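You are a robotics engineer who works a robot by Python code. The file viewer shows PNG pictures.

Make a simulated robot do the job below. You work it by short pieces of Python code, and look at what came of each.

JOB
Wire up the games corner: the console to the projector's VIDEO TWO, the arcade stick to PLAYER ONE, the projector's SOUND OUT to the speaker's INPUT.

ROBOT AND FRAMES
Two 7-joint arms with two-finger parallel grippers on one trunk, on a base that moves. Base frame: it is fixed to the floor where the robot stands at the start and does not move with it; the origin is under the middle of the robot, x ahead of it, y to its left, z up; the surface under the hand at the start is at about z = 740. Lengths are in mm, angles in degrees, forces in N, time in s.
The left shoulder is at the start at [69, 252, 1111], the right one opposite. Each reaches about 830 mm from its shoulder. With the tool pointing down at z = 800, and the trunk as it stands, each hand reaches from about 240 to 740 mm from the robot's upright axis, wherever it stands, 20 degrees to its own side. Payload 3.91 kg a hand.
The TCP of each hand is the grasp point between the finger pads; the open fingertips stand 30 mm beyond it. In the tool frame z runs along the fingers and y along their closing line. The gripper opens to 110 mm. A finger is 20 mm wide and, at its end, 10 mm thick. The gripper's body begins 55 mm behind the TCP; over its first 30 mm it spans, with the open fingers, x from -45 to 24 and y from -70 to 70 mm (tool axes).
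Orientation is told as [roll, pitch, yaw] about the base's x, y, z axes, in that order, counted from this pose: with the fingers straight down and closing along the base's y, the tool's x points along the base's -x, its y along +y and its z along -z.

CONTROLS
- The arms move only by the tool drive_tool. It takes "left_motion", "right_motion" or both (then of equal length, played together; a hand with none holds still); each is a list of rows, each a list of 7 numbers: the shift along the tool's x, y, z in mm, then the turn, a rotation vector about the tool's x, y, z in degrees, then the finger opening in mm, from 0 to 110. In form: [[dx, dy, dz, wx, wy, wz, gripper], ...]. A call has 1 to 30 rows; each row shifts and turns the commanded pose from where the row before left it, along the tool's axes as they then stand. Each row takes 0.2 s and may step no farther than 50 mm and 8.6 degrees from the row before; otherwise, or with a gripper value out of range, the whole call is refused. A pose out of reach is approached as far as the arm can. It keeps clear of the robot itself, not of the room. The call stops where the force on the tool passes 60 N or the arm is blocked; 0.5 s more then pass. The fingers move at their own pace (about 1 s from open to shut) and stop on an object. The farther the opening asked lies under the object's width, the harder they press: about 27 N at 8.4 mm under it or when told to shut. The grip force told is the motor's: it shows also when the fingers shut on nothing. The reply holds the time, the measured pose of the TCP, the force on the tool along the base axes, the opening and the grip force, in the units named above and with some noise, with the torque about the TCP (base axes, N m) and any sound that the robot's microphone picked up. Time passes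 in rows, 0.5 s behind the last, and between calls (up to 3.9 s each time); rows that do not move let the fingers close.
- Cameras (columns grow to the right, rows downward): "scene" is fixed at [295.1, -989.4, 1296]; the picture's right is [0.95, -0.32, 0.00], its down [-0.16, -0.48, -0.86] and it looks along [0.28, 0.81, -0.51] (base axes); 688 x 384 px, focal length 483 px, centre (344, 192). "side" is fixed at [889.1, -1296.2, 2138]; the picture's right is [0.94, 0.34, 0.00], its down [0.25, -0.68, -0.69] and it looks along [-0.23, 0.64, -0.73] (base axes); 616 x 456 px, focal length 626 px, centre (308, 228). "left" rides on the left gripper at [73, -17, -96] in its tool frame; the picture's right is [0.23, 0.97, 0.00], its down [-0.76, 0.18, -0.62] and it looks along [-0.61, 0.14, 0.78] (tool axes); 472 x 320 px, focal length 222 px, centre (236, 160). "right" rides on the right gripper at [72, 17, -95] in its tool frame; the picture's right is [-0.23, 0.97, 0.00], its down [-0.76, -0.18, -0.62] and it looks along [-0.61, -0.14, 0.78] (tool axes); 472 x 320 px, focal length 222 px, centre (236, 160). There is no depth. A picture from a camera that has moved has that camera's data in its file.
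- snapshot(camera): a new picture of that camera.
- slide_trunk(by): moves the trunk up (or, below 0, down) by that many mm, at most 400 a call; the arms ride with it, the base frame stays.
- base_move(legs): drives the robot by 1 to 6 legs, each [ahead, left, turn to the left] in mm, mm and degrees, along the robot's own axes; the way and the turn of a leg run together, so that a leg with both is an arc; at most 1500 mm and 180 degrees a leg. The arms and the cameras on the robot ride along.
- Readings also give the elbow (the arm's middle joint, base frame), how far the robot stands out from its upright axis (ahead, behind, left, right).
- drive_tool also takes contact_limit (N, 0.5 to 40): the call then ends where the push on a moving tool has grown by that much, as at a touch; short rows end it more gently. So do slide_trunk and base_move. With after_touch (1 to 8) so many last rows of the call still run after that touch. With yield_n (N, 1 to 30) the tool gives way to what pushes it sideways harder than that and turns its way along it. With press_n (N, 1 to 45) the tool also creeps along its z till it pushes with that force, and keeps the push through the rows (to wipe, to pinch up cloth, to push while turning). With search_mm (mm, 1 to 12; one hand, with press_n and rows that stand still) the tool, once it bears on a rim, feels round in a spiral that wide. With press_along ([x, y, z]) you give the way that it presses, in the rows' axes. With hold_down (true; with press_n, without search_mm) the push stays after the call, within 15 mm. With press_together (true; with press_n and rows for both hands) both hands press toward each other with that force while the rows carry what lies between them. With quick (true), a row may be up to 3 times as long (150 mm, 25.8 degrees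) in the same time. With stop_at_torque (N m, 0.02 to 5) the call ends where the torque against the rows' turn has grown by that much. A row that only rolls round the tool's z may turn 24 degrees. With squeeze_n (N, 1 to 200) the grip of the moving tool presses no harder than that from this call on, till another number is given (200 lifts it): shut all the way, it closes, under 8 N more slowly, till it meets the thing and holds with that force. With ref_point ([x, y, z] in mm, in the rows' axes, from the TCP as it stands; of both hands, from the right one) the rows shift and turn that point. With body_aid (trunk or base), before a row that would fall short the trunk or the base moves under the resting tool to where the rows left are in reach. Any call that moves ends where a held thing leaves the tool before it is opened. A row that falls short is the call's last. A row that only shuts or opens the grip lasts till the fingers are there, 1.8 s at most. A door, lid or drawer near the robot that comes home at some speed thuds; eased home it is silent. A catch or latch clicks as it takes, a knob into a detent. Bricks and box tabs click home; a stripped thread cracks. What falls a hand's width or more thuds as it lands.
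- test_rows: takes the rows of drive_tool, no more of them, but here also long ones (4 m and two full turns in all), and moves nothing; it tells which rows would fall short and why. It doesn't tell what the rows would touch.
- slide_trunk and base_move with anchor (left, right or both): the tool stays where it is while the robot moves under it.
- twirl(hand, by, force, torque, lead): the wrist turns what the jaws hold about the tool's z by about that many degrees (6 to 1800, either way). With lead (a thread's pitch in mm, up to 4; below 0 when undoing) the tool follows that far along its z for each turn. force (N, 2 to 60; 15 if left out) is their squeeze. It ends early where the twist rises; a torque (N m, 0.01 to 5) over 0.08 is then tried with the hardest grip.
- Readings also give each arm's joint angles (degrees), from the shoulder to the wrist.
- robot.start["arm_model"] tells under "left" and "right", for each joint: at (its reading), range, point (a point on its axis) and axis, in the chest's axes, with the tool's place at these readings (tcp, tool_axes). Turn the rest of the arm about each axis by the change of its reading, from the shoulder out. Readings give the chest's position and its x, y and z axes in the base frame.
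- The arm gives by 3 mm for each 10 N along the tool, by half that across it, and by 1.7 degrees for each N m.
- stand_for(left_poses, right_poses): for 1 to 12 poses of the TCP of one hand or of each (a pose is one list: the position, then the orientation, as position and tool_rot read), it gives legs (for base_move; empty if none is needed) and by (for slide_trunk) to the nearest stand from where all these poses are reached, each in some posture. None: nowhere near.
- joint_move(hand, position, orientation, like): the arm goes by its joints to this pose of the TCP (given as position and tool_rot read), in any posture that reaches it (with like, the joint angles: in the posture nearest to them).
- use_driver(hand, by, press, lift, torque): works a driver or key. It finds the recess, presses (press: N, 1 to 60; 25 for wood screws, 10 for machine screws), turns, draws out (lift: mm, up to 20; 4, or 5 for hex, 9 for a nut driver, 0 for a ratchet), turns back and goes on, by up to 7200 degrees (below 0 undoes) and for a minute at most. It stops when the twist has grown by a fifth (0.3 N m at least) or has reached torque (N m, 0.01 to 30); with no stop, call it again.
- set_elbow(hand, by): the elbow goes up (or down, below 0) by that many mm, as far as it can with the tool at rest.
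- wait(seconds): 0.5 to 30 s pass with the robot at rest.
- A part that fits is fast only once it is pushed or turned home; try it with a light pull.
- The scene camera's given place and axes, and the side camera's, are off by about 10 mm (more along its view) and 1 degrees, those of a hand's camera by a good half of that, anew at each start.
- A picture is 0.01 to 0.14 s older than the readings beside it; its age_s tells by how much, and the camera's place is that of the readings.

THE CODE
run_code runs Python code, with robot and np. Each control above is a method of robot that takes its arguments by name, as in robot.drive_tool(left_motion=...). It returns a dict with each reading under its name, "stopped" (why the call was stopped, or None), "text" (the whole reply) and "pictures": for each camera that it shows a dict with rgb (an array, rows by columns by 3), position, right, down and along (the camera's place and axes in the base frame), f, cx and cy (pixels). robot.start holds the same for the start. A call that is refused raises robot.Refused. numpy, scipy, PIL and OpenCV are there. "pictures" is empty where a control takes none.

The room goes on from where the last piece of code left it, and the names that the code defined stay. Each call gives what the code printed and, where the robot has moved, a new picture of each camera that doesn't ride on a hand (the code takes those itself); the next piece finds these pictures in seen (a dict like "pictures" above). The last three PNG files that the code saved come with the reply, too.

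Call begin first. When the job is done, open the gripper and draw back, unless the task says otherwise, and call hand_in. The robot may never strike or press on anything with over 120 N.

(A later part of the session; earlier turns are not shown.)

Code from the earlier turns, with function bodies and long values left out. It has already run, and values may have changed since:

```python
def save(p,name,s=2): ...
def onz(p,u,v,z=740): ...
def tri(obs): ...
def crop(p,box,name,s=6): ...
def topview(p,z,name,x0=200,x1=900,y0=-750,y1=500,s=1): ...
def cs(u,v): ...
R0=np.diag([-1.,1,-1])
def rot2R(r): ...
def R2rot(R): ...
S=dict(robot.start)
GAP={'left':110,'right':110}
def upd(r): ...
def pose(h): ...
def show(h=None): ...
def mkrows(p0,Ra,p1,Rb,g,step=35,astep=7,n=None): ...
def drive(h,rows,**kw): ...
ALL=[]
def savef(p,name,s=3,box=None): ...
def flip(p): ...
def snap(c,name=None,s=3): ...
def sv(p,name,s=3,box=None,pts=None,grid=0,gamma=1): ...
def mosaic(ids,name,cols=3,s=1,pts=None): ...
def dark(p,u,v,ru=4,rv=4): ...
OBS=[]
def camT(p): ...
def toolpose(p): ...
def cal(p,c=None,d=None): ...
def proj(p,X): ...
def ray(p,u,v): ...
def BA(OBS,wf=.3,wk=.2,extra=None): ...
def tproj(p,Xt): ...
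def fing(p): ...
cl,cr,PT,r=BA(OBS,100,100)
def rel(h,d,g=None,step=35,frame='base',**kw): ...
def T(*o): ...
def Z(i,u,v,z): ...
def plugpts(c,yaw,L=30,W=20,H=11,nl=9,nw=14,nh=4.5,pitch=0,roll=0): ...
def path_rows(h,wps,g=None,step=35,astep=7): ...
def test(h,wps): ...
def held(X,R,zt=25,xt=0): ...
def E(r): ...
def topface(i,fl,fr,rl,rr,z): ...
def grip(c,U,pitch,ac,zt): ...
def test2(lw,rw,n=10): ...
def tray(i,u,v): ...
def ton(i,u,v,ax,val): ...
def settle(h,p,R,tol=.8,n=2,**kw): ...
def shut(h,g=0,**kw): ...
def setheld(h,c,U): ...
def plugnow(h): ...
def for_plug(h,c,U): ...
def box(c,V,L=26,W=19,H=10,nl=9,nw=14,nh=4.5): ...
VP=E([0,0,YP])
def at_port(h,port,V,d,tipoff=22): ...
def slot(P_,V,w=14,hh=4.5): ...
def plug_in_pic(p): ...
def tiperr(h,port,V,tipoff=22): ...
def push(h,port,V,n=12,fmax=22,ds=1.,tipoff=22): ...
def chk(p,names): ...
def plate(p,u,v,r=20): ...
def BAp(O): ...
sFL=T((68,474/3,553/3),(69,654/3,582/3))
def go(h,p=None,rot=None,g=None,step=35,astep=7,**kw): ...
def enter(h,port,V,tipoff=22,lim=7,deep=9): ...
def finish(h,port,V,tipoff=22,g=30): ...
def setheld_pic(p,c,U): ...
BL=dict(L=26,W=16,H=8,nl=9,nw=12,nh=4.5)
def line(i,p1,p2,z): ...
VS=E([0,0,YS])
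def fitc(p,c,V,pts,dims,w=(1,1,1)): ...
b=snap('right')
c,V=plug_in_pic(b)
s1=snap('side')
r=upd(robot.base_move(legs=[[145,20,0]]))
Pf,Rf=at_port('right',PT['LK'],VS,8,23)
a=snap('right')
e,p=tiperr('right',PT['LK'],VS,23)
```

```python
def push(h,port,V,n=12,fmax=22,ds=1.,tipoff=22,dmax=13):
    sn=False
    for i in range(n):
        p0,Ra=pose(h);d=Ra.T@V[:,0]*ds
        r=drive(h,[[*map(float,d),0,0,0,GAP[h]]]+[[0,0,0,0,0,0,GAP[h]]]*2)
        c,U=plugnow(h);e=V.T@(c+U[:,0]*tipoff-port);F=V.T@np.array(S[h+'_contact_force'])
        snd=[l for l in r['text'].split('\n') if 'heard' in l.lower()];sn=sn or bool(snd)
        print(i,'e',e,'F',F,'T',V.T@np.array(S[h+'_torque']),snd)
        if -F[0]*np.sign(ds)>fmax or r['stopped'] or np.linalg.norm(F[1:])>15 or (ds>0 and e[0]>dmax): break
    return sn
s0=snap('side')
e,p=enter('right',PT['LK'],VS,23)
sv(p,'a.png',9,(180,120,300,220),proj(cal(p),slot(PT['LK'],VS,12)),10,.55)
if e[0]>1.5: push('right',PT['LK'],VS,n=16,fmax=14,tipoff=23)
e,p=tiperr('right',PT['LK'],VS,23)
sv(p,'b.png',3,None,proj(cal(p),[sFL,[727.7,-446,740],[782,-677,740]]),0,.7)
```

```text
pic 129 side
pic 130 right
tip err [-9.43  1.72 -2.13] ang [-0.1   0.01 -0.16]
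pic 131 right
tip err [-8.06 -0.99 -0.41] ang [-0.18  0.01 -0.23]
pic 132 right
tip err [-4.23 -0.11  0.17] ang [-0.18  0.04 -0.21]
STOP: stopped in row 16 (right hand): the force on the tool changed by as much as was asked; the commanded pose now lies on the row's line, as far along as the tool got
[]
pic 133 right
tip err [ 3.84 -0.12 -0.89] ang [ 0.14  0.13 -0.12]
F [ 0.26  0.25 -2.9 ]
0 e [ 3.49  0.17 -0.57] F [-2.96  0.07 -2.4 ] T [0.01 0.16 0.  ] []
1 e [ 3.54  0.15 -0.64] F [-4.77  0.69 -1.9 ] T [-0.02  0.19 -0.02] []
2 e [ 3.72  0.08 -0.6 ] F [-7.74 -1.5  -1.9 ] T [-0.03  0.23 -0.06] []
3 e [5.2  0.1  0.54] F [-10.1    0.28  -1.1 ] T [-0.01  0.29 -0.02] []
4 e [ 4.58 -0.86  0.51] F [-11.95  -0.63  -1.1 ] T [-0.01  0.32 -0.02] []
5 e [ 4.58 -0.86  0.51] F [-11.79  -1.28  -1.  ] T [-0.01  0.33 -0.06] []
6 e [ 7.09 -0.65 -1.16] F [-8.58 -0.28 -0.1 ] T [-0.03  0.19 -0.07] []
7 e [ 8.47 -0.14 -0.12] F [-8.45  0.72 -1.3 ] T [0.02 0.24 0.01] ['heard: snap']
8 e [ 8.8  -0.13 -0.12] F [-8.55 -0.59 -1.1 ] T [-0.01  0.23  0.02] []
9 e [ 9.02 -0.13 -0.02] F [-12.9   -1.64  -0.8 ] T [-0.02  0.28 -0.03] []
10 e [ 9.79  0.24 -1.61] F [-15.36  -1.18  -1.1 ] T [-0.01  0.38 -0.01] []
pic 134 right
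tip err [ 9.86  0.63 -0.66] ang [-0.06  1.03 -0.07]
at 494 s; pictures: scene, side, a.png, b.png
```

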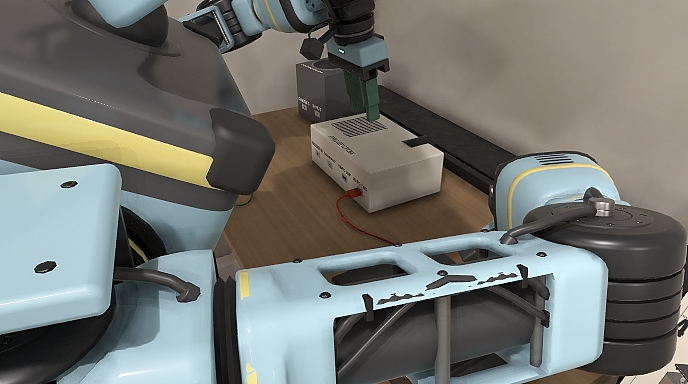

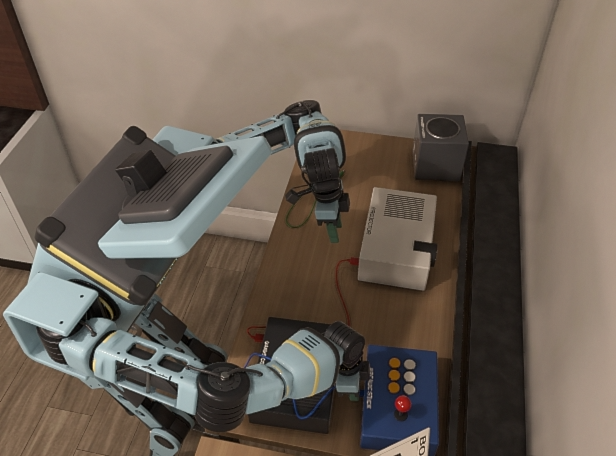

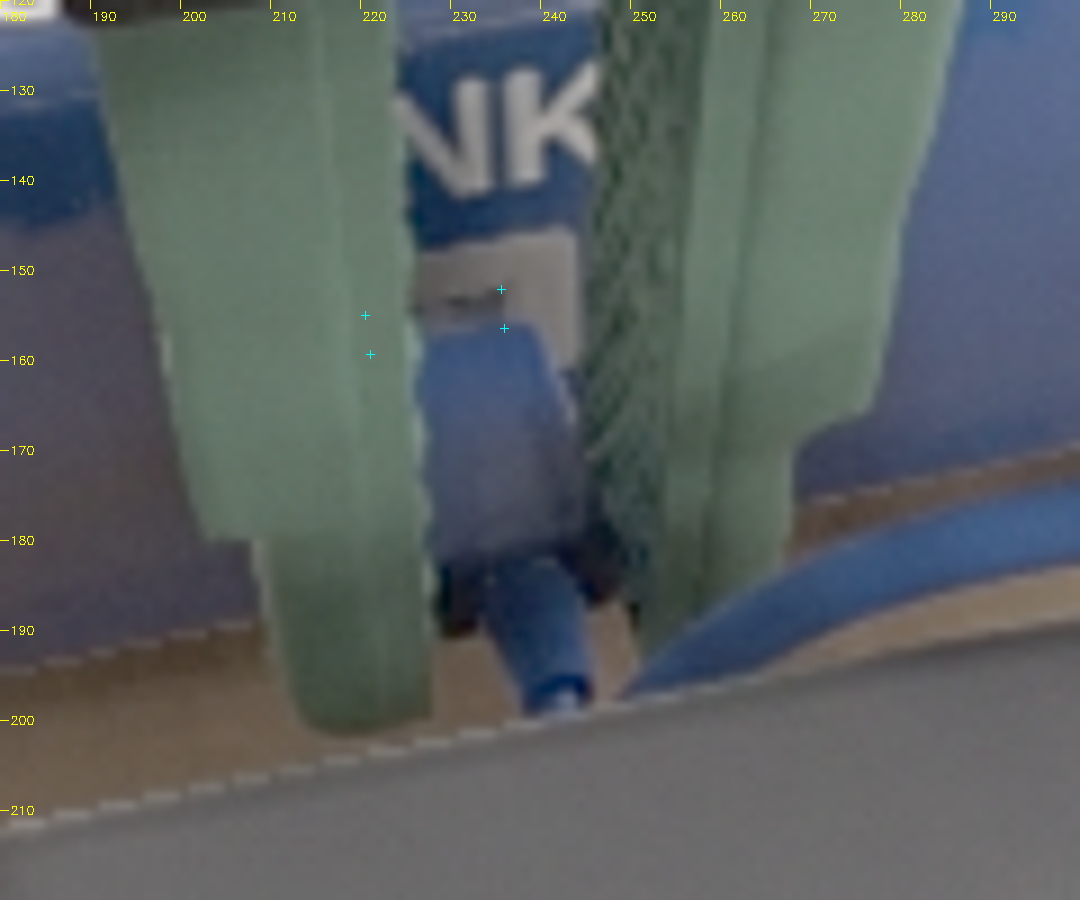

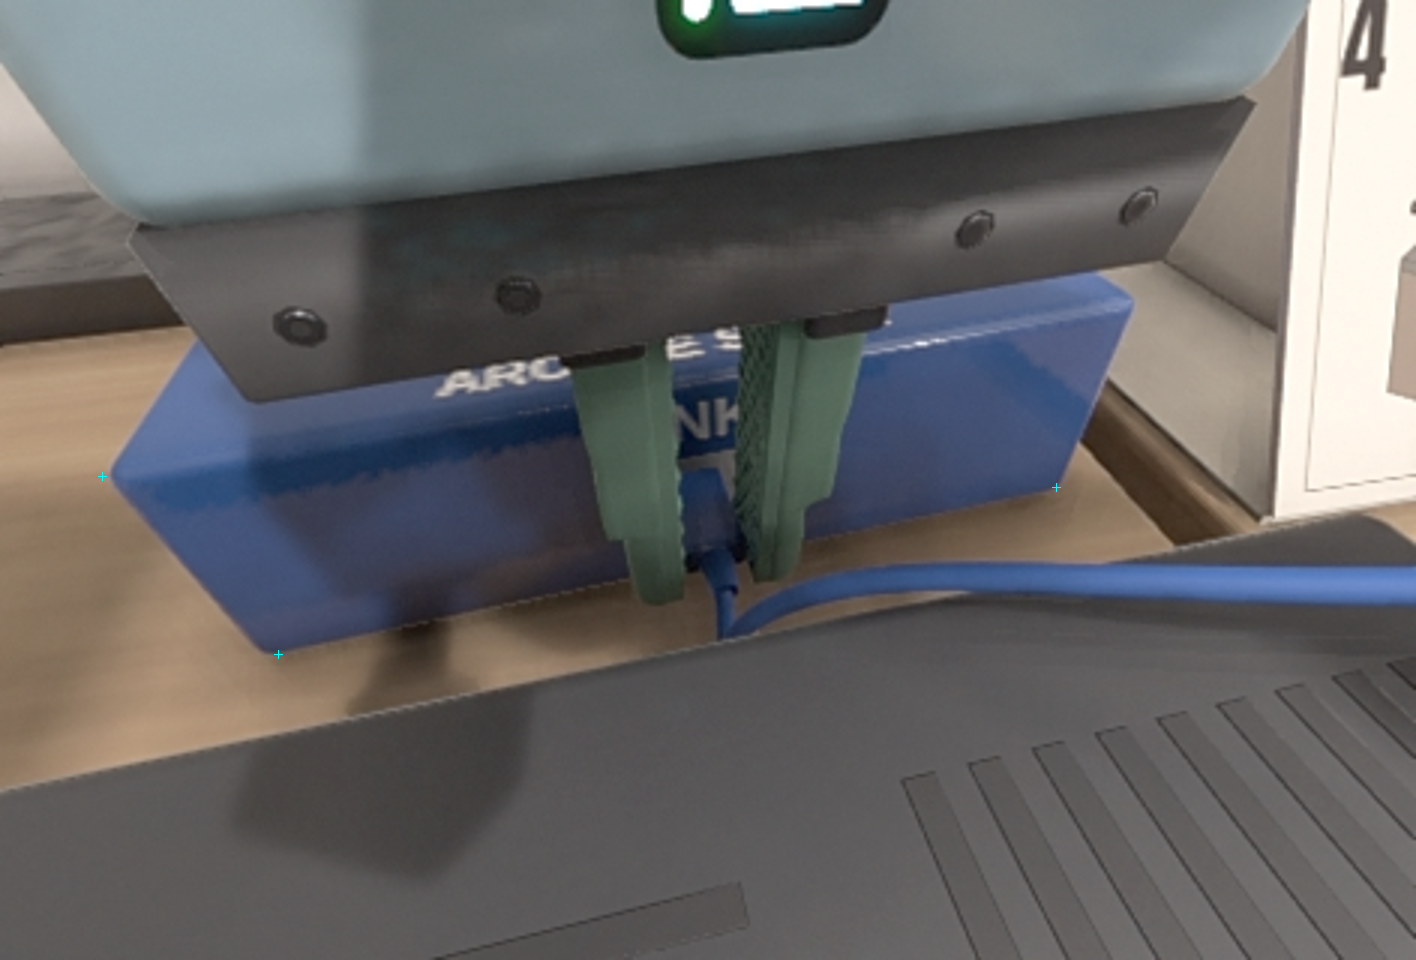

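```python
print('pull');push('right',PT['LK'],VS,n=12,fmax=2.5,ds=-1,tipoff=23)
print('reseat');push('right',PT['LK'],VS,n=6,fmax=4,ds=1,tipoff=23)
shut('right',26);rel('right',[0,0,90],step=6,contact_limit=5)
go('right',[720,-545,900],[0,0,-10],g=90);upd(robot.wait(seconds=.5));a=snap('right');sv(a,'a.png',3,gamma=.7)
go('right',[620,-600,1000],[0,-10,10],g=60)
r=upd(robot.base_move(legs=[[-130,0,0],[-10,330,0]]));print(S['robot x, y, heading'],r['stopped']);show()
```

```text
pull
0 e [ 9.83  0.18 -1.65] F [-13.95  -1.3   -0.4 ] T [-0.06  0.36 -0.04] []
1 e [ 9.79  0.15 -1.62] F [-10.37  -0.89  -1.3 ] T [-0.03  0.27  0.02] []
2 e [ 9.82  0.18 -1.54] F [-7.28  0.04 -0.8 ] T [-0.01  0.12  0.02] []
3 e [ 9.82  0.18 -1.54] F [-5.    0.13 -2.  ] T [0.   0.15 0.02] []
4 e [ 9.83  0.22 -1.45] F [-2.1   0.69 -2.6 ] T [-0.    0.12  0.02] []
5 e [ 9.87  0.15 -1.49] F [-0.54  0.33 -3.1 ] T [0.01 0.09 0.02] []
6 e [ 9.85  0.07 -1.49] F [ 2.73  2.04 -3.4 ] T [0.06 0.04 0.04] []
reseat
0 e [ 9.83  0.16 -1.45] F [ 0.91  0.4  -3.  ] T [0.02 0.05 0.06] []
1 e [ 9.84  0.14 -1.57] F [-2.21  0.2  -3.3 ] T [0.04 0.11 0.05] []
2 e [ 9.8   0.14 -1.54] F [-4.5  -0.81 -1.8 ] T [ 0.04  0.2  -0.02] []
right gap 26.1 gf 0.0
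pic 135 right
[0.6, -221.9, -0.9] None
left p [442.7, 41.3, 1030.4] r [-0.1, -9.8, 9.8] F [-0.5, 0.3, 0.0] T [-0.03, 0.06, 0.03] gap 39.8 gf 0.1 elb [275.8, 292.5, 1118.5] q [118.2, 58.2, -68.1, 123.7, -88.2, 105.3, -105.0]
right p [484.4, -265.3, 1001.5] r [0.0, -9.9, 9.8] F [-0.2, -0.1, 0.2] T [0.0, 0.01, 0.0] gap 60.4 gf 0.0 elb [371.6, -567.7, 1206.4] q [136.9, 20.6, -97.3, 103.7, -83.4, 82.3, -108.2]
t 513.7 stopped None
at 514 s; pictures: scene, side, a.png
```

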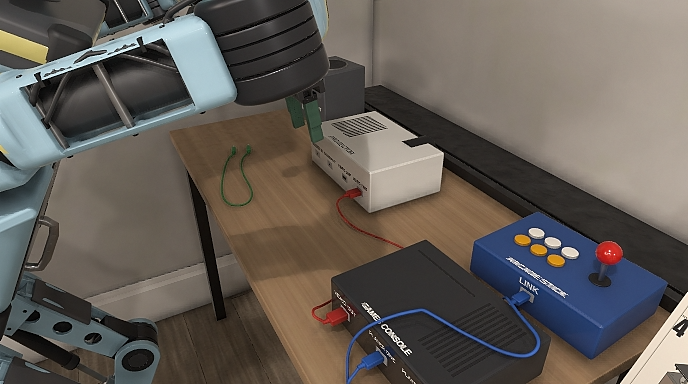

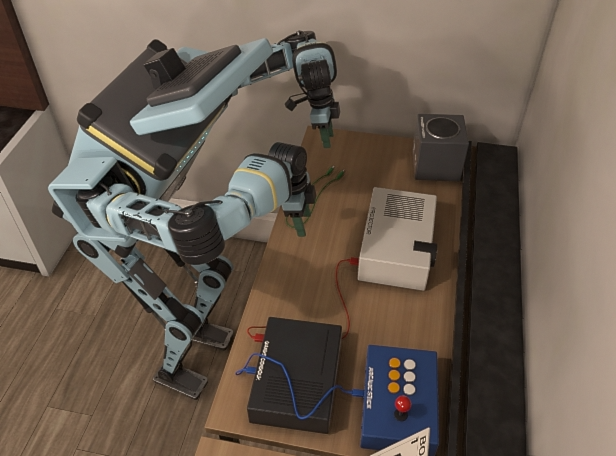

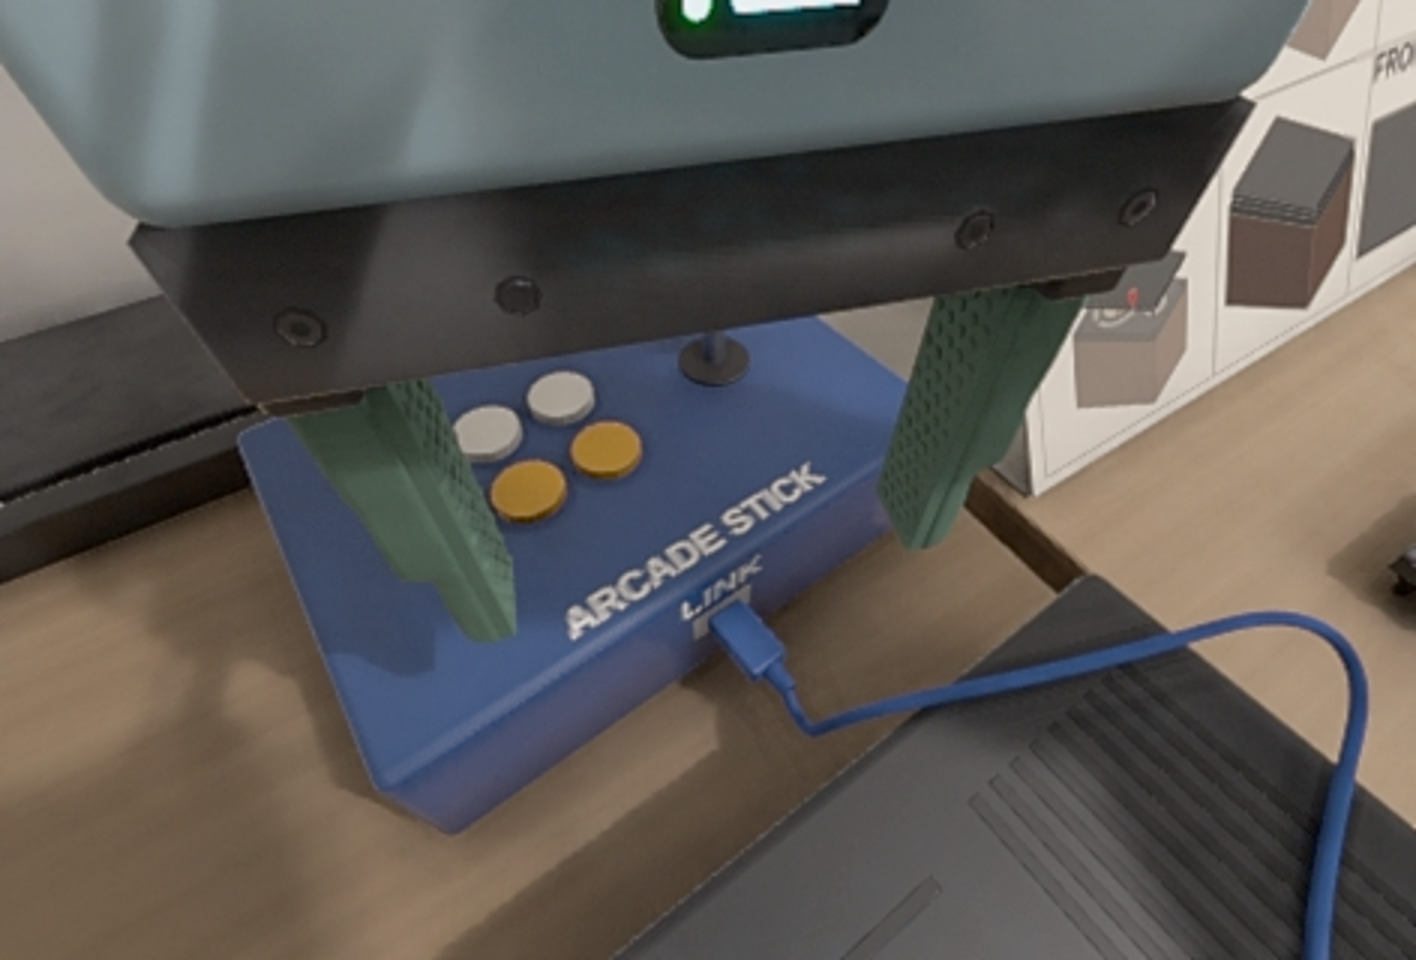

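```python
go('right',[450,-430,980],[0,-10,10])
go('left',[480,200,900],[0,-20,10],g=110)
ids=[]
for p_,r_ in [([570,280,810],[0,-35,15]),([570,250,820],[0,-30,45]),([555,310,830],[0,-30,-10])]:
    go('left',p_,r_);upd(robot.wait(seconds=.5));ids.append(snap('left')['id']);print(S['left_elbow'],S['left_contact_force'])
go('left',[470,220,850],[0,-15,50],g=70)
go('left',[435,205,805],[0,-10,75]);upd(robot.wait(seconds=.5));a=snap('left');ids.append(a['id'])
mosaic(ids,'a.png',2,1.5);sv(a,'b.png',8,(170,140,320,250),None,10,.7)
```

```text
pic 136 left
[184.1, 343.0, 1057.7] [-0.1, 0.3, -0.1]
pic 137 left
[227.9, 315.9, 1043.4] [-0.4, 0.4, 0.1]
left p [555.4, 305.5, 830.6] r [0.5, -29.7, -6.9] F [-0.5, -0.2, 0.7] T [0.0, -0.03, -0.02] gap 109.5 gf 0.1 elb [167.2, 346.5, 1079.7] q [99.8, 78.5, -87.6, 89.5, -98.1, 44.3, -172.3]
t 523.1 stopped None
Traceback (most recent call last):
  File "code65", line 6, in <module>
    go('left',p_,r_);upd(robot.wait(seconds=.5));ids.append(snap('left')['id']);print(S['left_elbow'],S['left_contact_force'])
    ~~^^^^^^^^^^^^^^
  File "code32", line 8, in go
    if ep>5 or er>2.5: show(h);raise RuntimeError(f'fell short {ep:.1f} mm {er:.1f} deg')
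                               ^^^^^^^^^^^^^^^^^^^^^^^^^^^^^^^^^^^^^^^^^^^^^^^^^^^^^^^^^^
RuntimeError: fell short 4.6 mm 3.4 deg
at 523 s; pictures: scene, side
```

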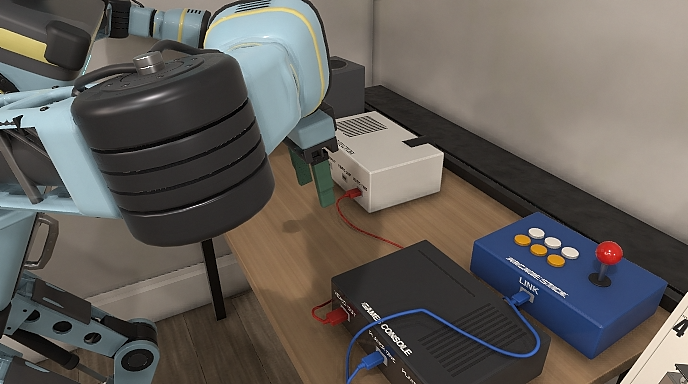

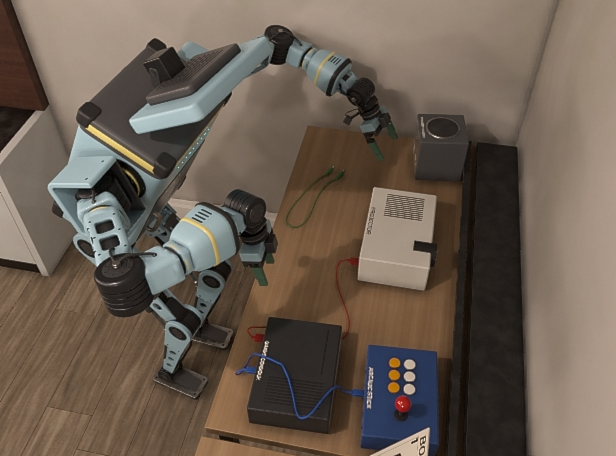

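```python
upd(robot.wait(seconds=.5));ids.append(snap('left')['id'])
go('left',[470,220,850],[0,-15,50],g=70)
go('left',[435,205,805],[0,-10,75]);upd(robot.wait(seconds=.5));a=snap('left');ids.append(a['id'])
mosaic(ids,'a.png',2,1.5);sv(a,'b.png',8,(170,140,320,250),None,10,.7);show('left')
```

```text
pic 138 left
pic 139 left
left p [437.5, 205.5, 806.1] r [-0.1, -9.9, 74.9] F [-0.2, -0.1, 0.3] T [0.01, 0.02, 0.01] gap 69.8 gf 0.1 elb [181.6, 343.3, 1078.9] q [102.1, 75.9, -91.5, 114.0, -110.4, 79.6, -62.8]
t 527.6 stopped None
at 528 s; pictures: scene, side, a.png, b.png
```

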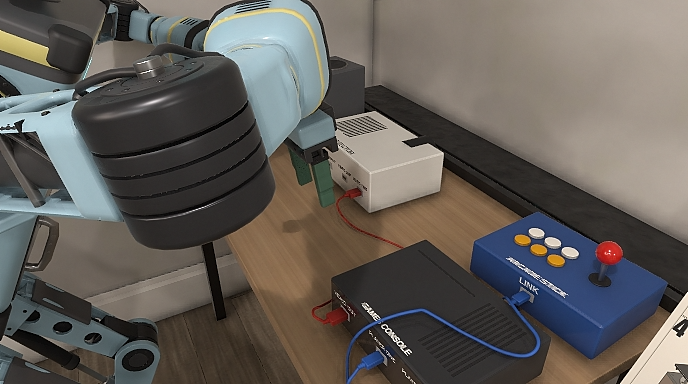

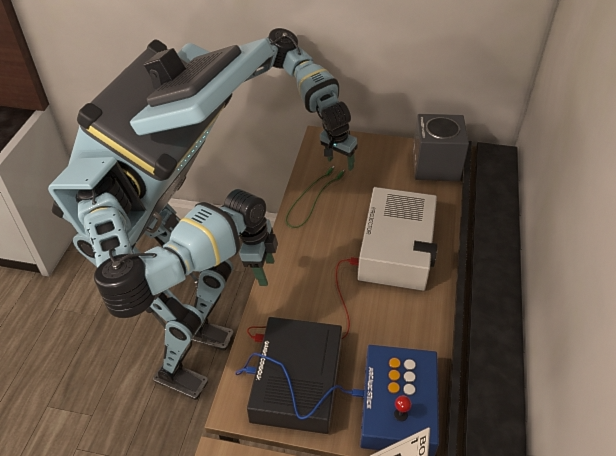

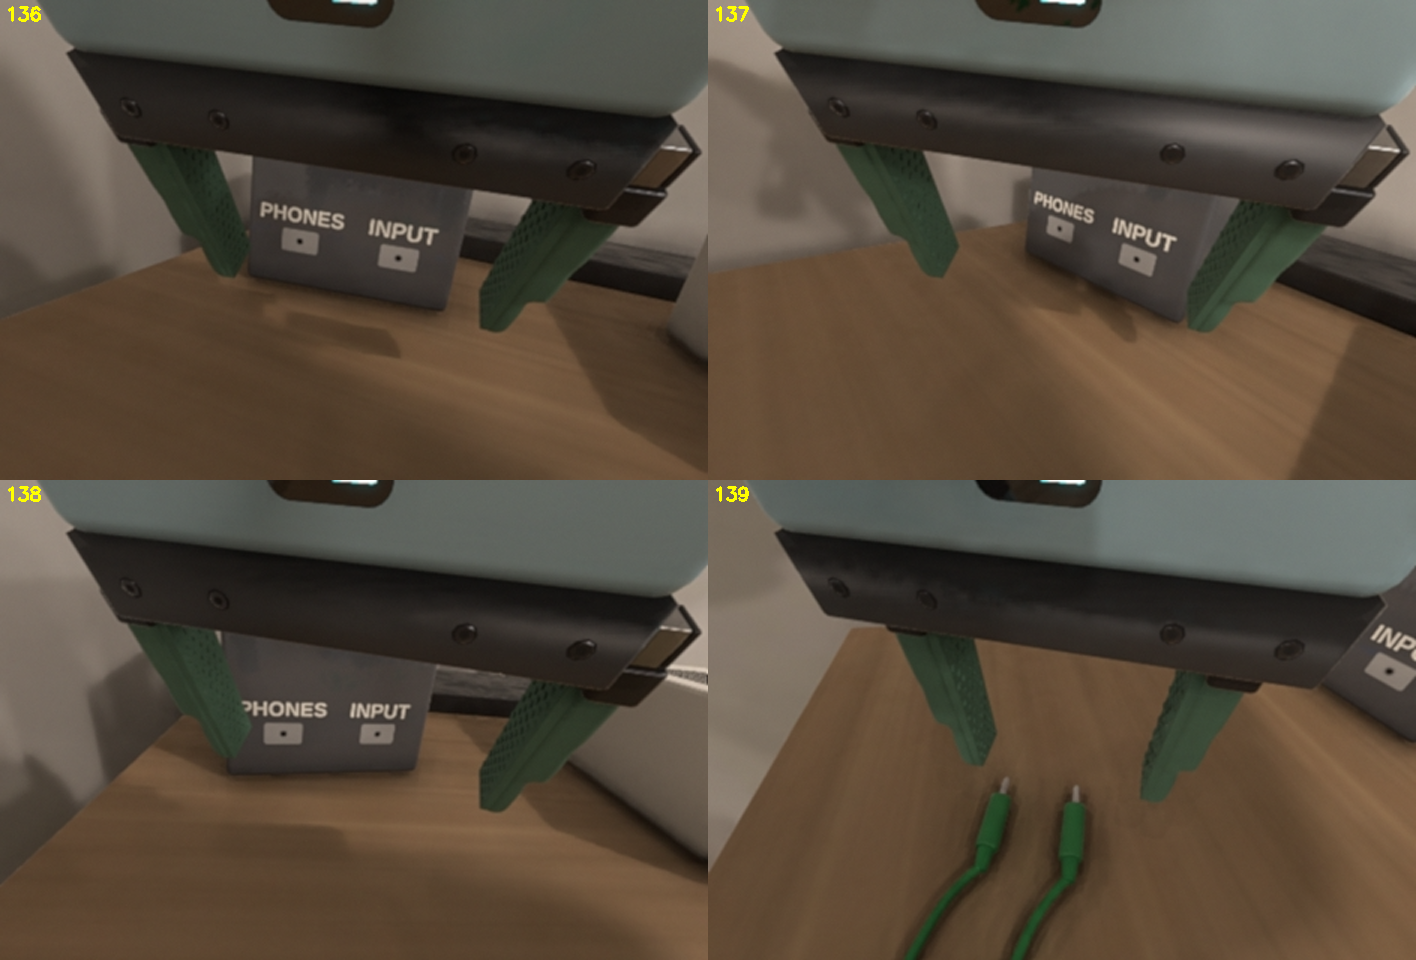

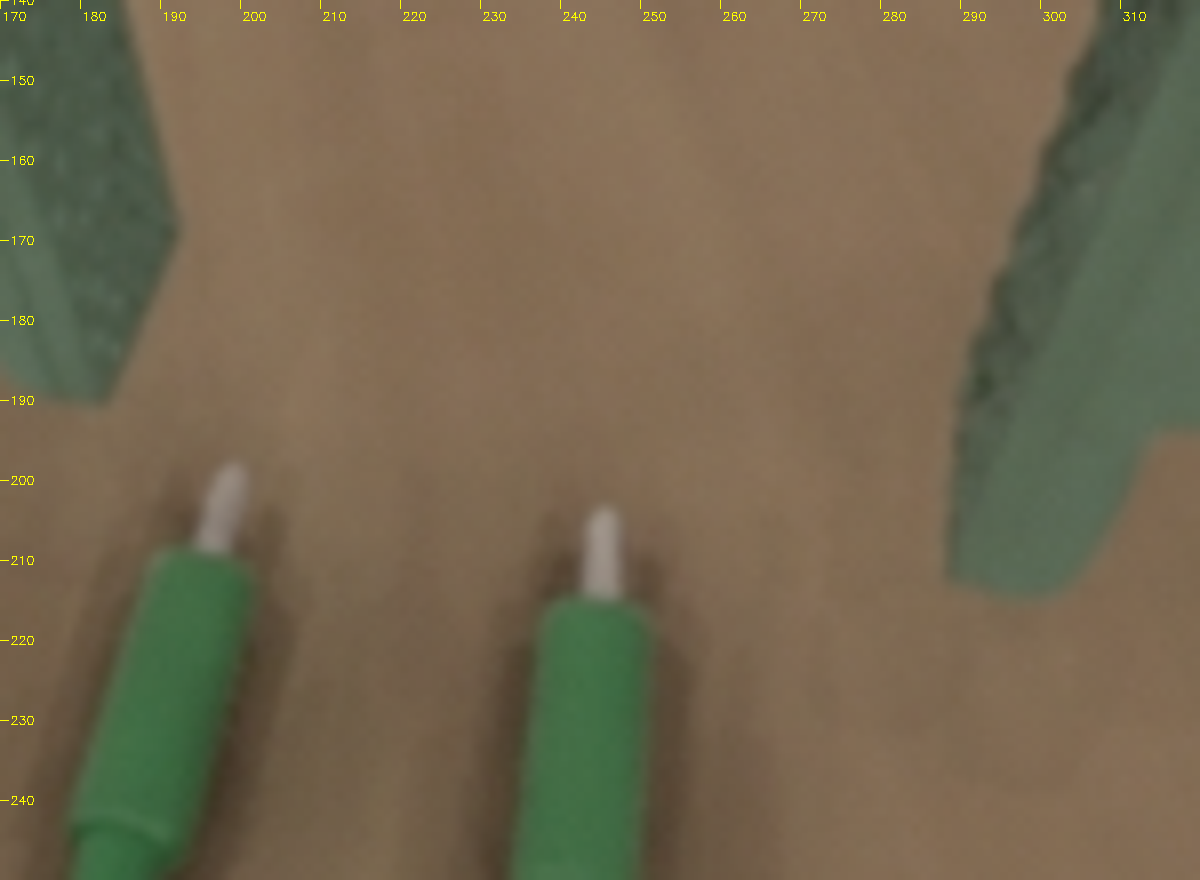

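```python
O4=[o for o in OBS if o[1] in('IN','PH')]
for i,d in {136:dict(PH=(299.5/1.5,241/1.5),IN=(398/1.5,258/1.5)),137:dict(PH=(351.5/1.5,228/1.5),IN=(428/1.5,259/1.5)),138:dict(PH=(283/1.5,253.5/1.5),IN=(377/1.5,254/1.5)),139:dict(IN=(681/1.5,191/1.5)),28:dict(IN=(216.8,154.7)),36:dict(PH=(152,150))}.items():
    for k,uv in d.items(): O4.append((i,k,*dark(ALL[i],*uv,4,3)))
Q=BAp(O4);print(Q);d=Q['IN']-Q['PH'];print(np.degrees(np.arctan2(d[0],-d[1])))
print(line(136,(249/1.5,275/1.5),(445/1.5,311/1.5),740),line(138,(229/1.5,293/1.5),(415/1.5,289/1.5),740))
t2=T((139,245.5,203.3),(2,614/3,657/3),(87,371/3,572/3));t1=T((139,199.3,197.8),(2,527/3,767/3),(87,242/3,585/3))
sv(ALL[139],'a.png',8,(160,190,280,290),None,10,.6);sv(ALL[2],'b.png',8,(160,205,280,305),None,10,.6)
```

```text
cost 3.4988110632953378 1.093488580326799
{'IN': array([667.67, 291.16, 777.71]), 'PH': array([647.33, 358.14, 777.72])}
16.893872920233513
(array([644.11, 399.79, 740.  ]), array([688.19, 255.71, 740.  ]), np.float64(17.01189630937295)) (array([646.79, 399.  , 740.  ]), array([689.92, 253.88, 740.  ]), np.float64(16.553951979534055))
[447.94 220.8  746.29] [ 0.1  0.6 -0.1 -0.  -0.1 -0.4]
[409.3  226.84 746.32] [-0.3  0.7  0.  -0.1  0.1 -0.5]
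at 528 s; pictures: a.png, b.png
```

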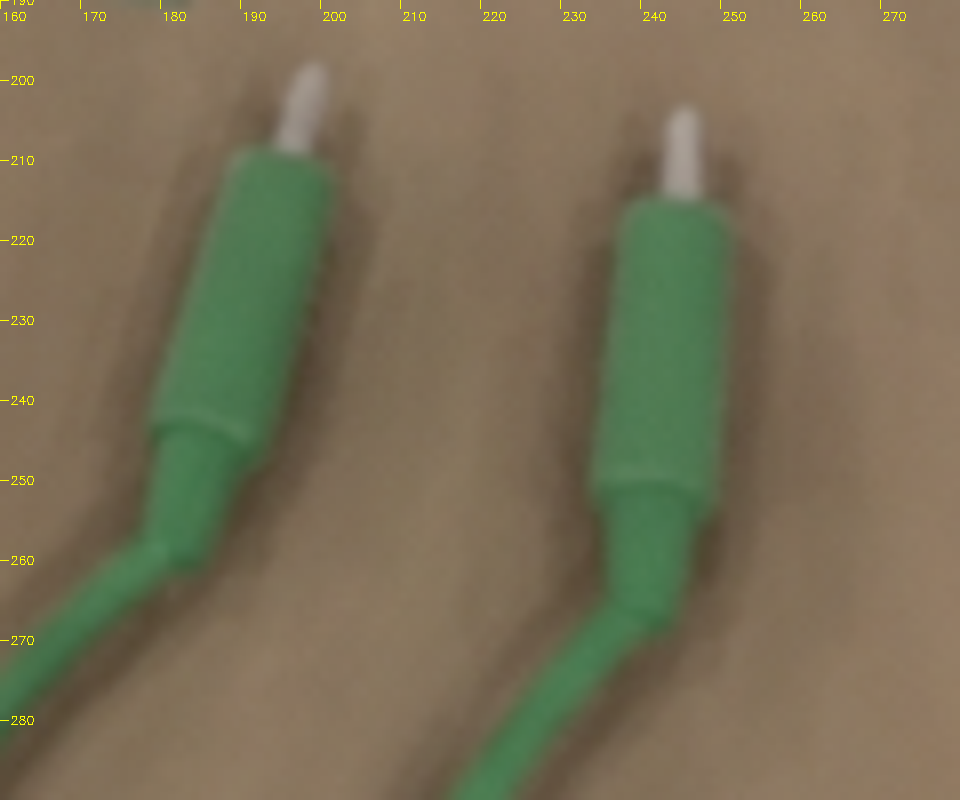

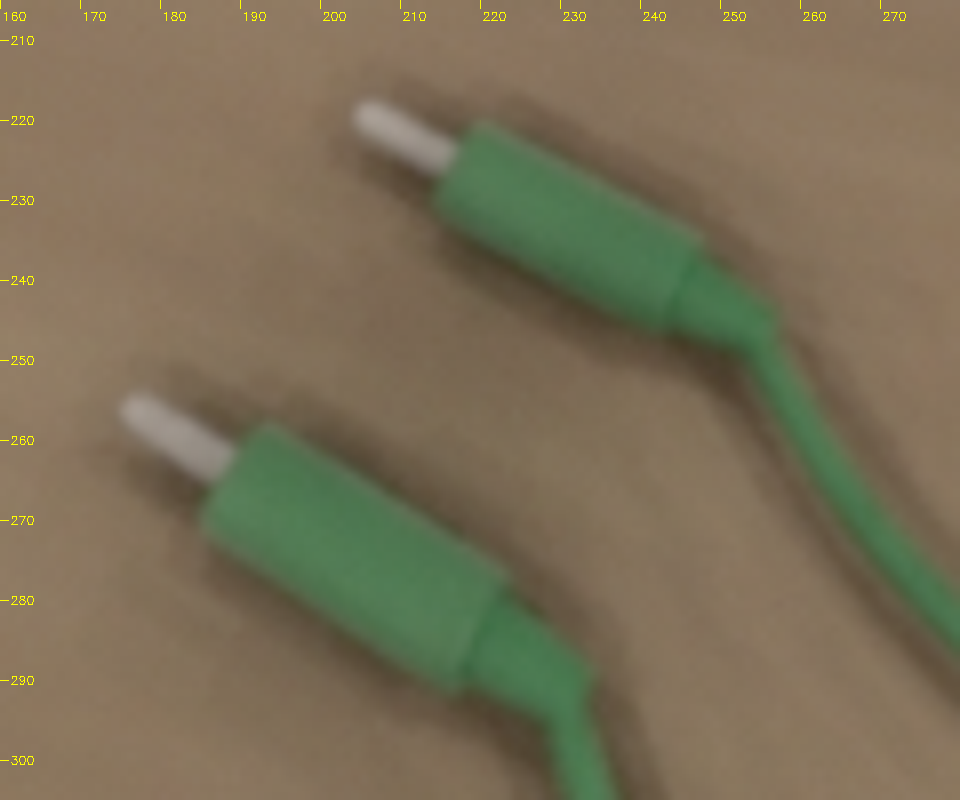

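```python
PT.update(Q);YK=16.8;VK=E([0,0,YK])
f2=T((139,244.5,218),(2,217.2,225.5));r2=T((139,241.6,253.5),(2,245,241))
f1=T((139,195,212),(2,189.5,263.8));r1=T((139,185.3,246),(2,220,284.5))
for t,f,r_ in((t2,f2,r2),(t1,f1,r1)): print(np.linalg.norm(f-r_),np.linalg.norm(t-f),np.degrees(np.arctan2(*(t-r_)[1::-1])))
print('dia',np.linalg.norm(Z(139,233.8,253,745.5)-Z(139,249.3,254,745.5)))
def cylpts(c,U,L=26,r=5,nl=11,nr=1.75):
    b=[[x*L/2,r*np.cos(t),r*np.sin(t)] for x in(-1,1) for t in np.arange(0,6.28,np.pi/2)]+[[L/2+nl,0,0],[L/2+nl-2,nr,0],[L/2+nl-2,-nr,0]]
    return np.array(c)+np.array(b)@U.T
cg=(f2+r2)/2;cg[2]=745.2;hg=np.degrees(np.arctan2(*(t2-r2)[1::-1]))
def green_pose(c,h,clear=.5):
    U=E([0,0,h]);R=U@E([0,-25,0])@R0
    corner=np.array([c[0],c[1],740+clear])-U[:,0]*11.5
    return corner-R@np.array([10,0,30]),R
Pg,Rg=green_pose(cg,hg)
go('left',Pg+[0,0,25],Rg,g=24);settle('left',Pg+[0,0,25],Rg,n=1);go('left',Pg+[0,0,4],Rg,step=5,contact_limit=4)
rel('left',[0,0,-7],step=.7,contact_limit=3);upd(robot.wait(seconds=.5));show('left');print(Pg)
a=snap('left');sv(a,'a.png',9,(180,130,300,230),proj(cal(a),cylpts(cg,E([0,0,hg]))),10,.6)
```

```text
[446.09 207.41 746.23] [ 0.1 -0.1  0.   0.1]
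[442.05 179.78 745.  ] [ 0.1 -0.1  0.   0.1]
[407.34 213.27 746.77] [ 0.1 -0.2  0.1  0.2]
[402.89 185.83 745.53] [ 0. -0.  0.  0.]
27.947284426213898 13.523653534546774 81.82280374656536
27.827701983300095 13.723985803236168 81.11809125260149
dia 10.70416077628954
left p [442.2, 178.9, 770.7] r [0.0, -24.9, 81.8] F [-0.4, 0.2, 2.9] T [-0.01, 0.03, -0.02] gap 24.2 gf 0.0 elb [238.3, 313.9, 1050.9] q [102.6, 64.9, -99.1, 114.7, -124.5, 89.7, -41.3]
t 532.8 stopped None
[441.92 178.63 771.92]
pic 140 left
at 533 s; pictures: scene, side, a.png
```

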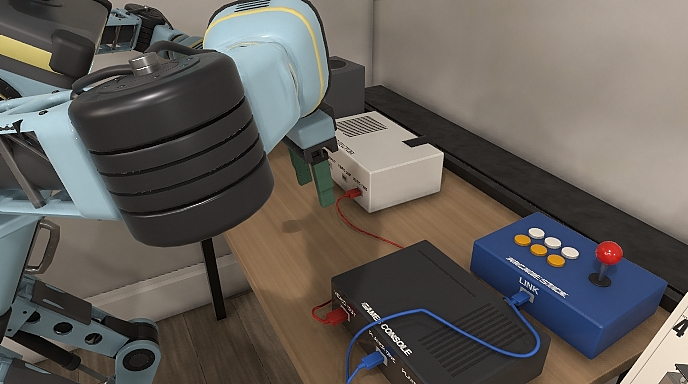

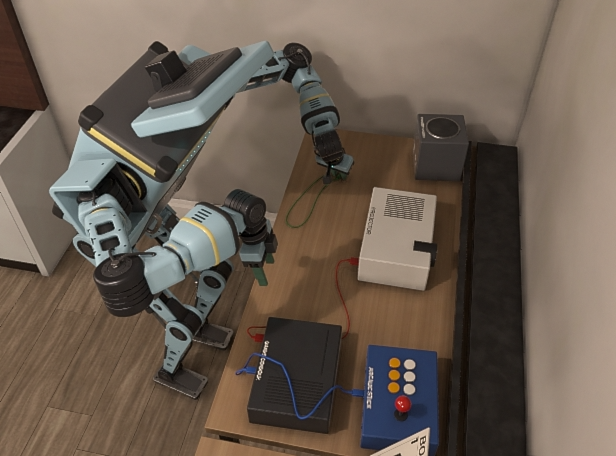

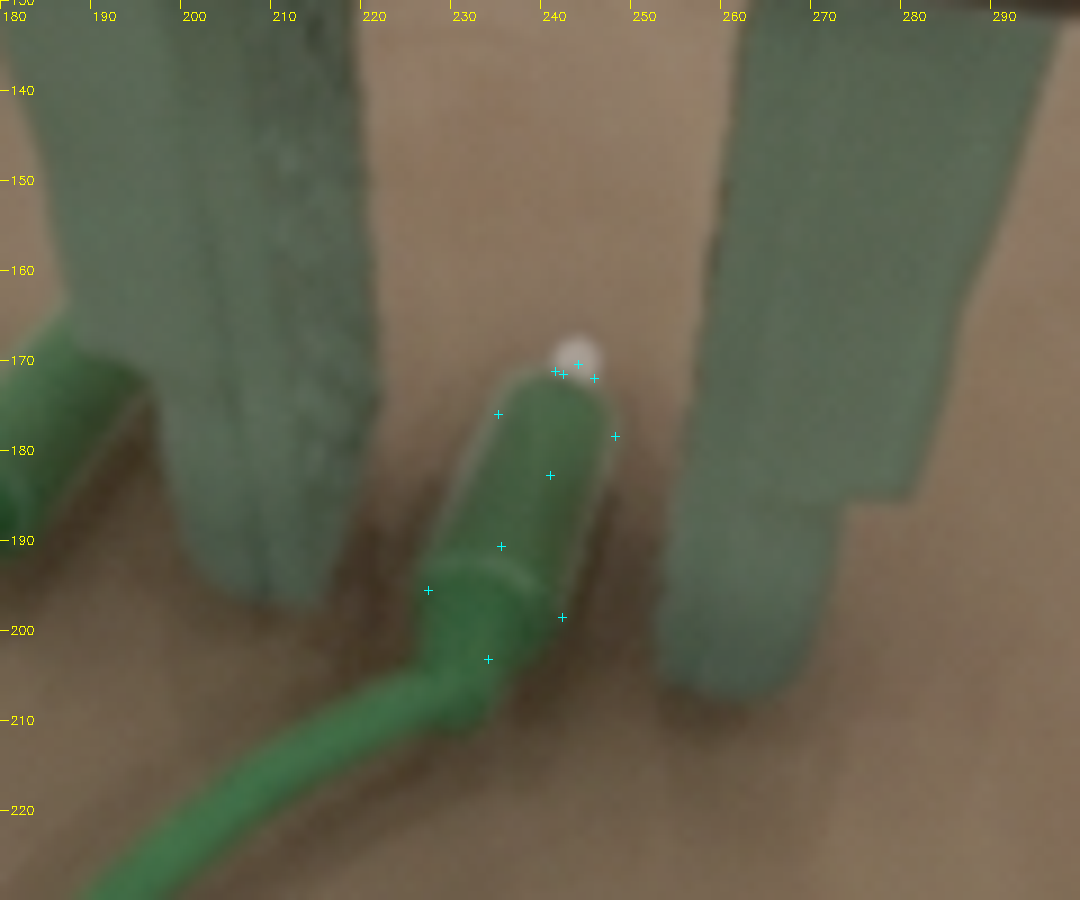

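```python
GL=dict(L=28,r=5.2,nl=13);TG=27
rel('left',[0,0,1.2]);shut('left');upd(robot.wait(seconds=.5));show('left');a=snap('left');setheld_pic(a,cg,E([0,0,hg]))
rel('left',[0,0,40],step=10)
go('left',*for_plug('left',[500,60,810],E([0,0,40])),step=25)
go('left',*for_plug('left',[520,-43,800],VP),step=25)
go('right',[500,-230,900],[0,-25,60],g=80);go('right',[515,-140,850],[0,-35,65],contact_limit=5)
upd(robot.wait(seconds=.5));a=snap('left');b=snap('right');c,U=plug_in_pic(a);show()
sv(a,'a.png',9,(180,130,300,230),proj(cal(a),cylpts(c,U,**GL)),10,.6);sv(b,'b.png',3,None,proj(cal(b),cylpts(c,U,**GL)[[0,2,4,6,8]]),20,.7)
```

```text
left gap 9.9 gf 26.6
left p [442.1, 178.5, 770.7] r [0.0, -25.0, 81.8] F [-0.8, 0.3, 3.2] T [0.01, 0.04, -0.01] gap 9.9 gf 27.3 elb [236.1, 315.8, 1049.5] q [102.6, 64.9, -99.1, 114.8, -124.5, 89.7, -41.3]
t 534.2 stopped None
pic 141 left
held [-4.03  0.   30.32]
pic 142 left
pic 143 right
left p [504.5, -44.6, 825.3] r [0.3, -25.1, 8.3] F [0.4, 0.1, -0.2] T [0.0, -0.01, -0.02] gap 9.9 gf 27.1 elb [334.0, 231.2, 1063.0] q [110.2, 43.0, -100.2, 118.8, -129.3, 79.0, -88.3]
right p [513.4, -141.5, 849.4] r [0.2, -34.7, 65.0] F [-0.2, 0.8, 0.3] T [0.02, -0.03, -0.01] gap 80.3 gf 0.1 elb [393.6, -532.4, 1072.6] q [113.7, 14.3, -101.2, 95.3, -109.5, 45.1, -157.1]
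t 546.0 stopped None
at 546 s; pictures: scene, side, a.png, b.png
```

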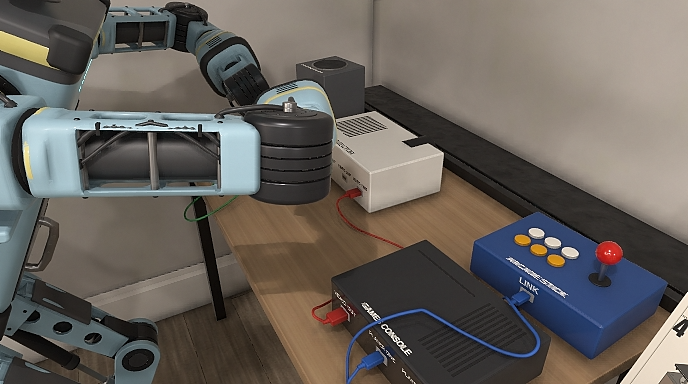

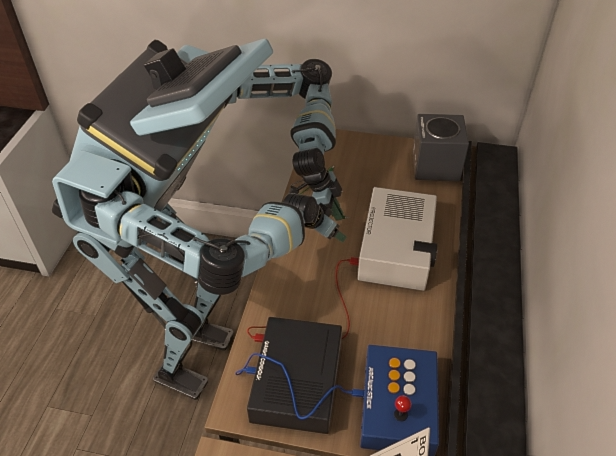

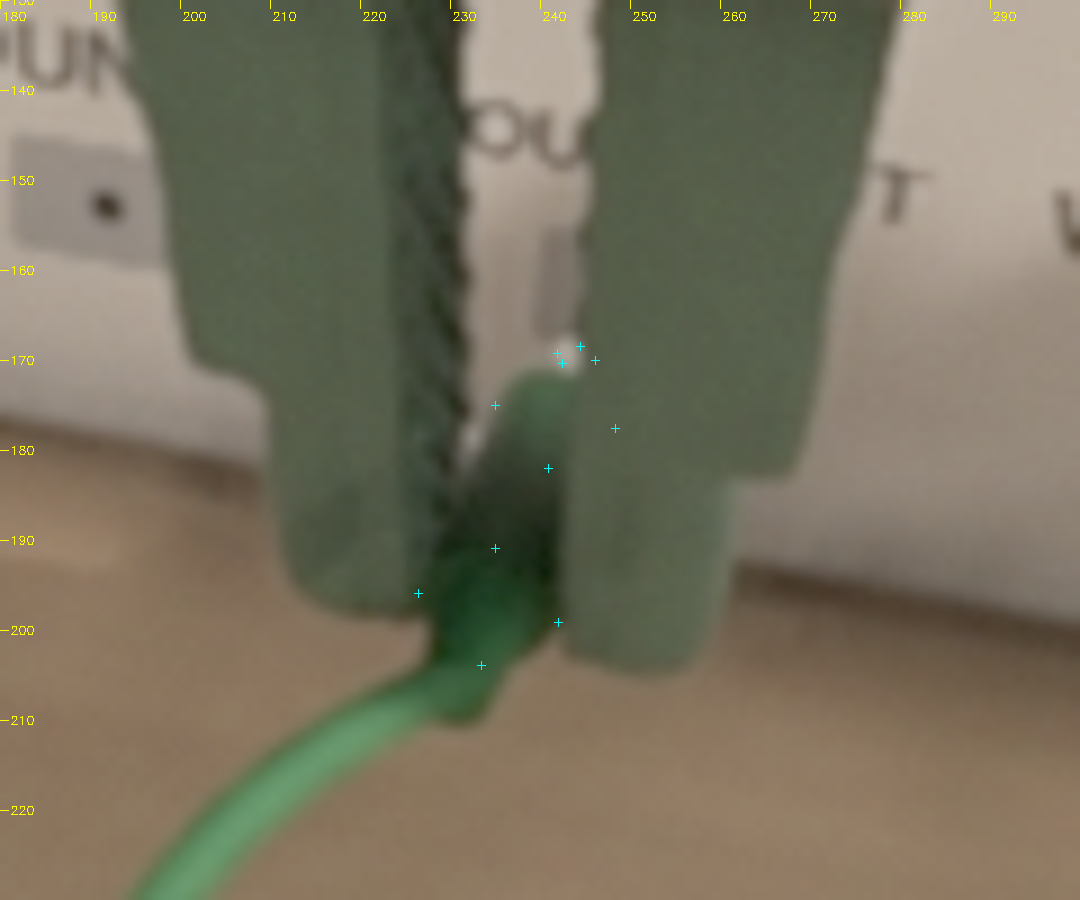

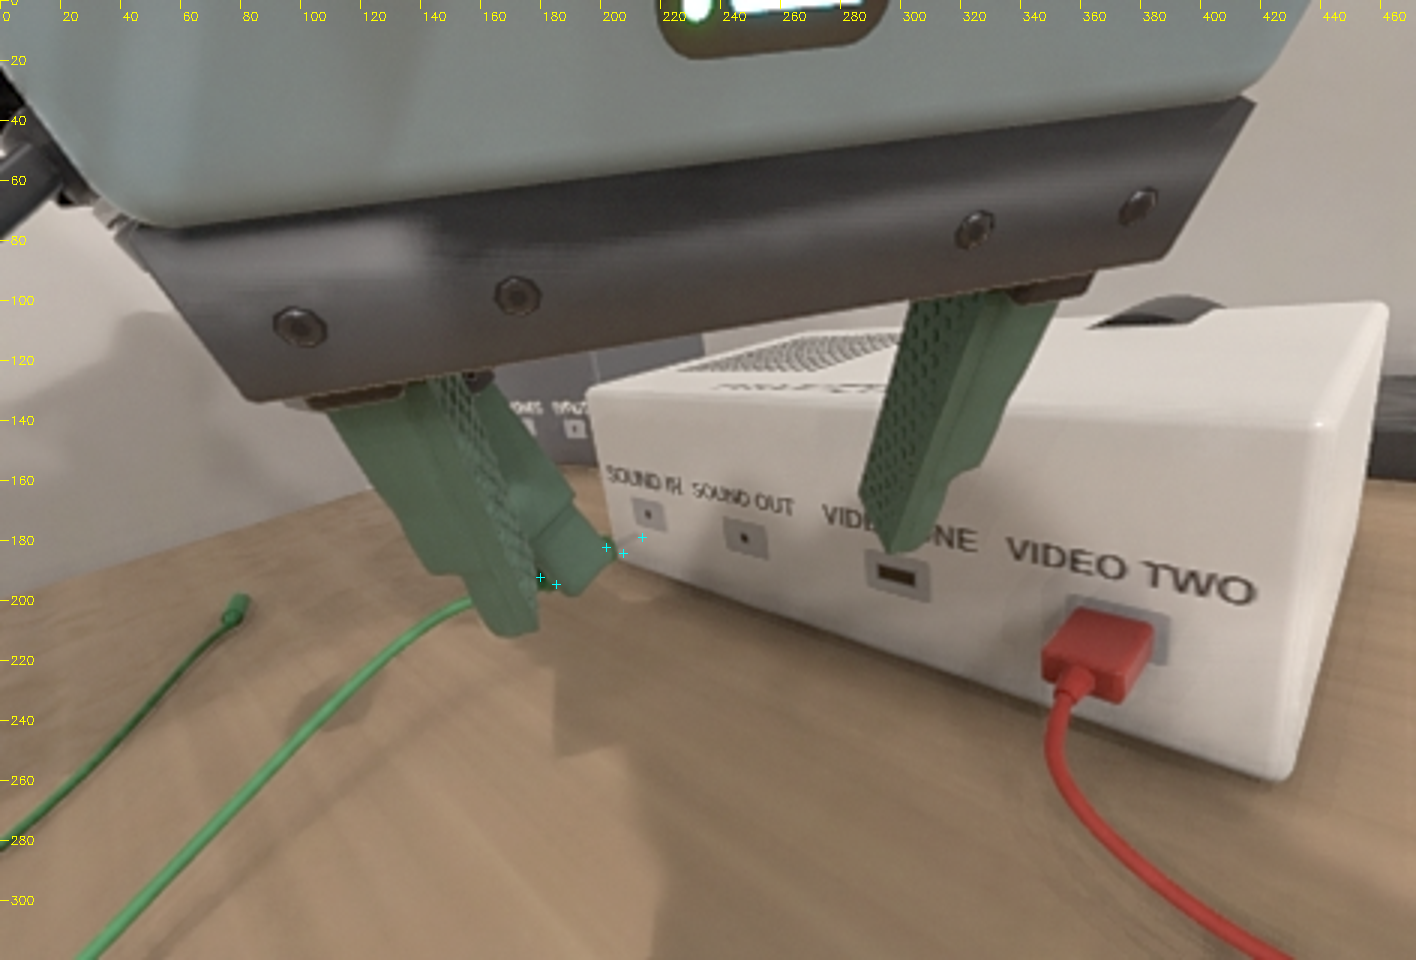

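```python
rel('right',[10,-15,-10])
go('left',*at_port('left',PT['SO'],VP,10,TG),step=10,contact_limit=5)
e,p=tiperr('left',PT['SO'],VP,TG);rel('left',VP@np.array([-e[0]-5,-e[1],-e[2]]),step=3)
e,p=tiperr('left',PT['SO'],VP,TG);b=snap('right');c,U=plug_in_pic(p)
sv(p,'a.png',12,(200,135,280,215),proj(cal(p),[c+U[:,0]*TG,PT['SO']]),10,.6)
q=proj(cal(b),PT['SO']).astype(int);sv(b,'b.png',12,(q[0]-60,q[1]-35,q[0]+30,q[1]+35),proj(cal(b),[c+U[:,0]*TG,PT['SO']]),10,.8)
```

```text
pic 144 left
tip err [-9.94 -0.08 -0.85] ang [ 0.26 -0.14  0.21]
pic 145 left
tip err [-5.94  0.26  0.15] ang [-0.17  0.15  0.13]
pic 146 right
at 551 s; pictures: scene, side, a.png, b.png
```

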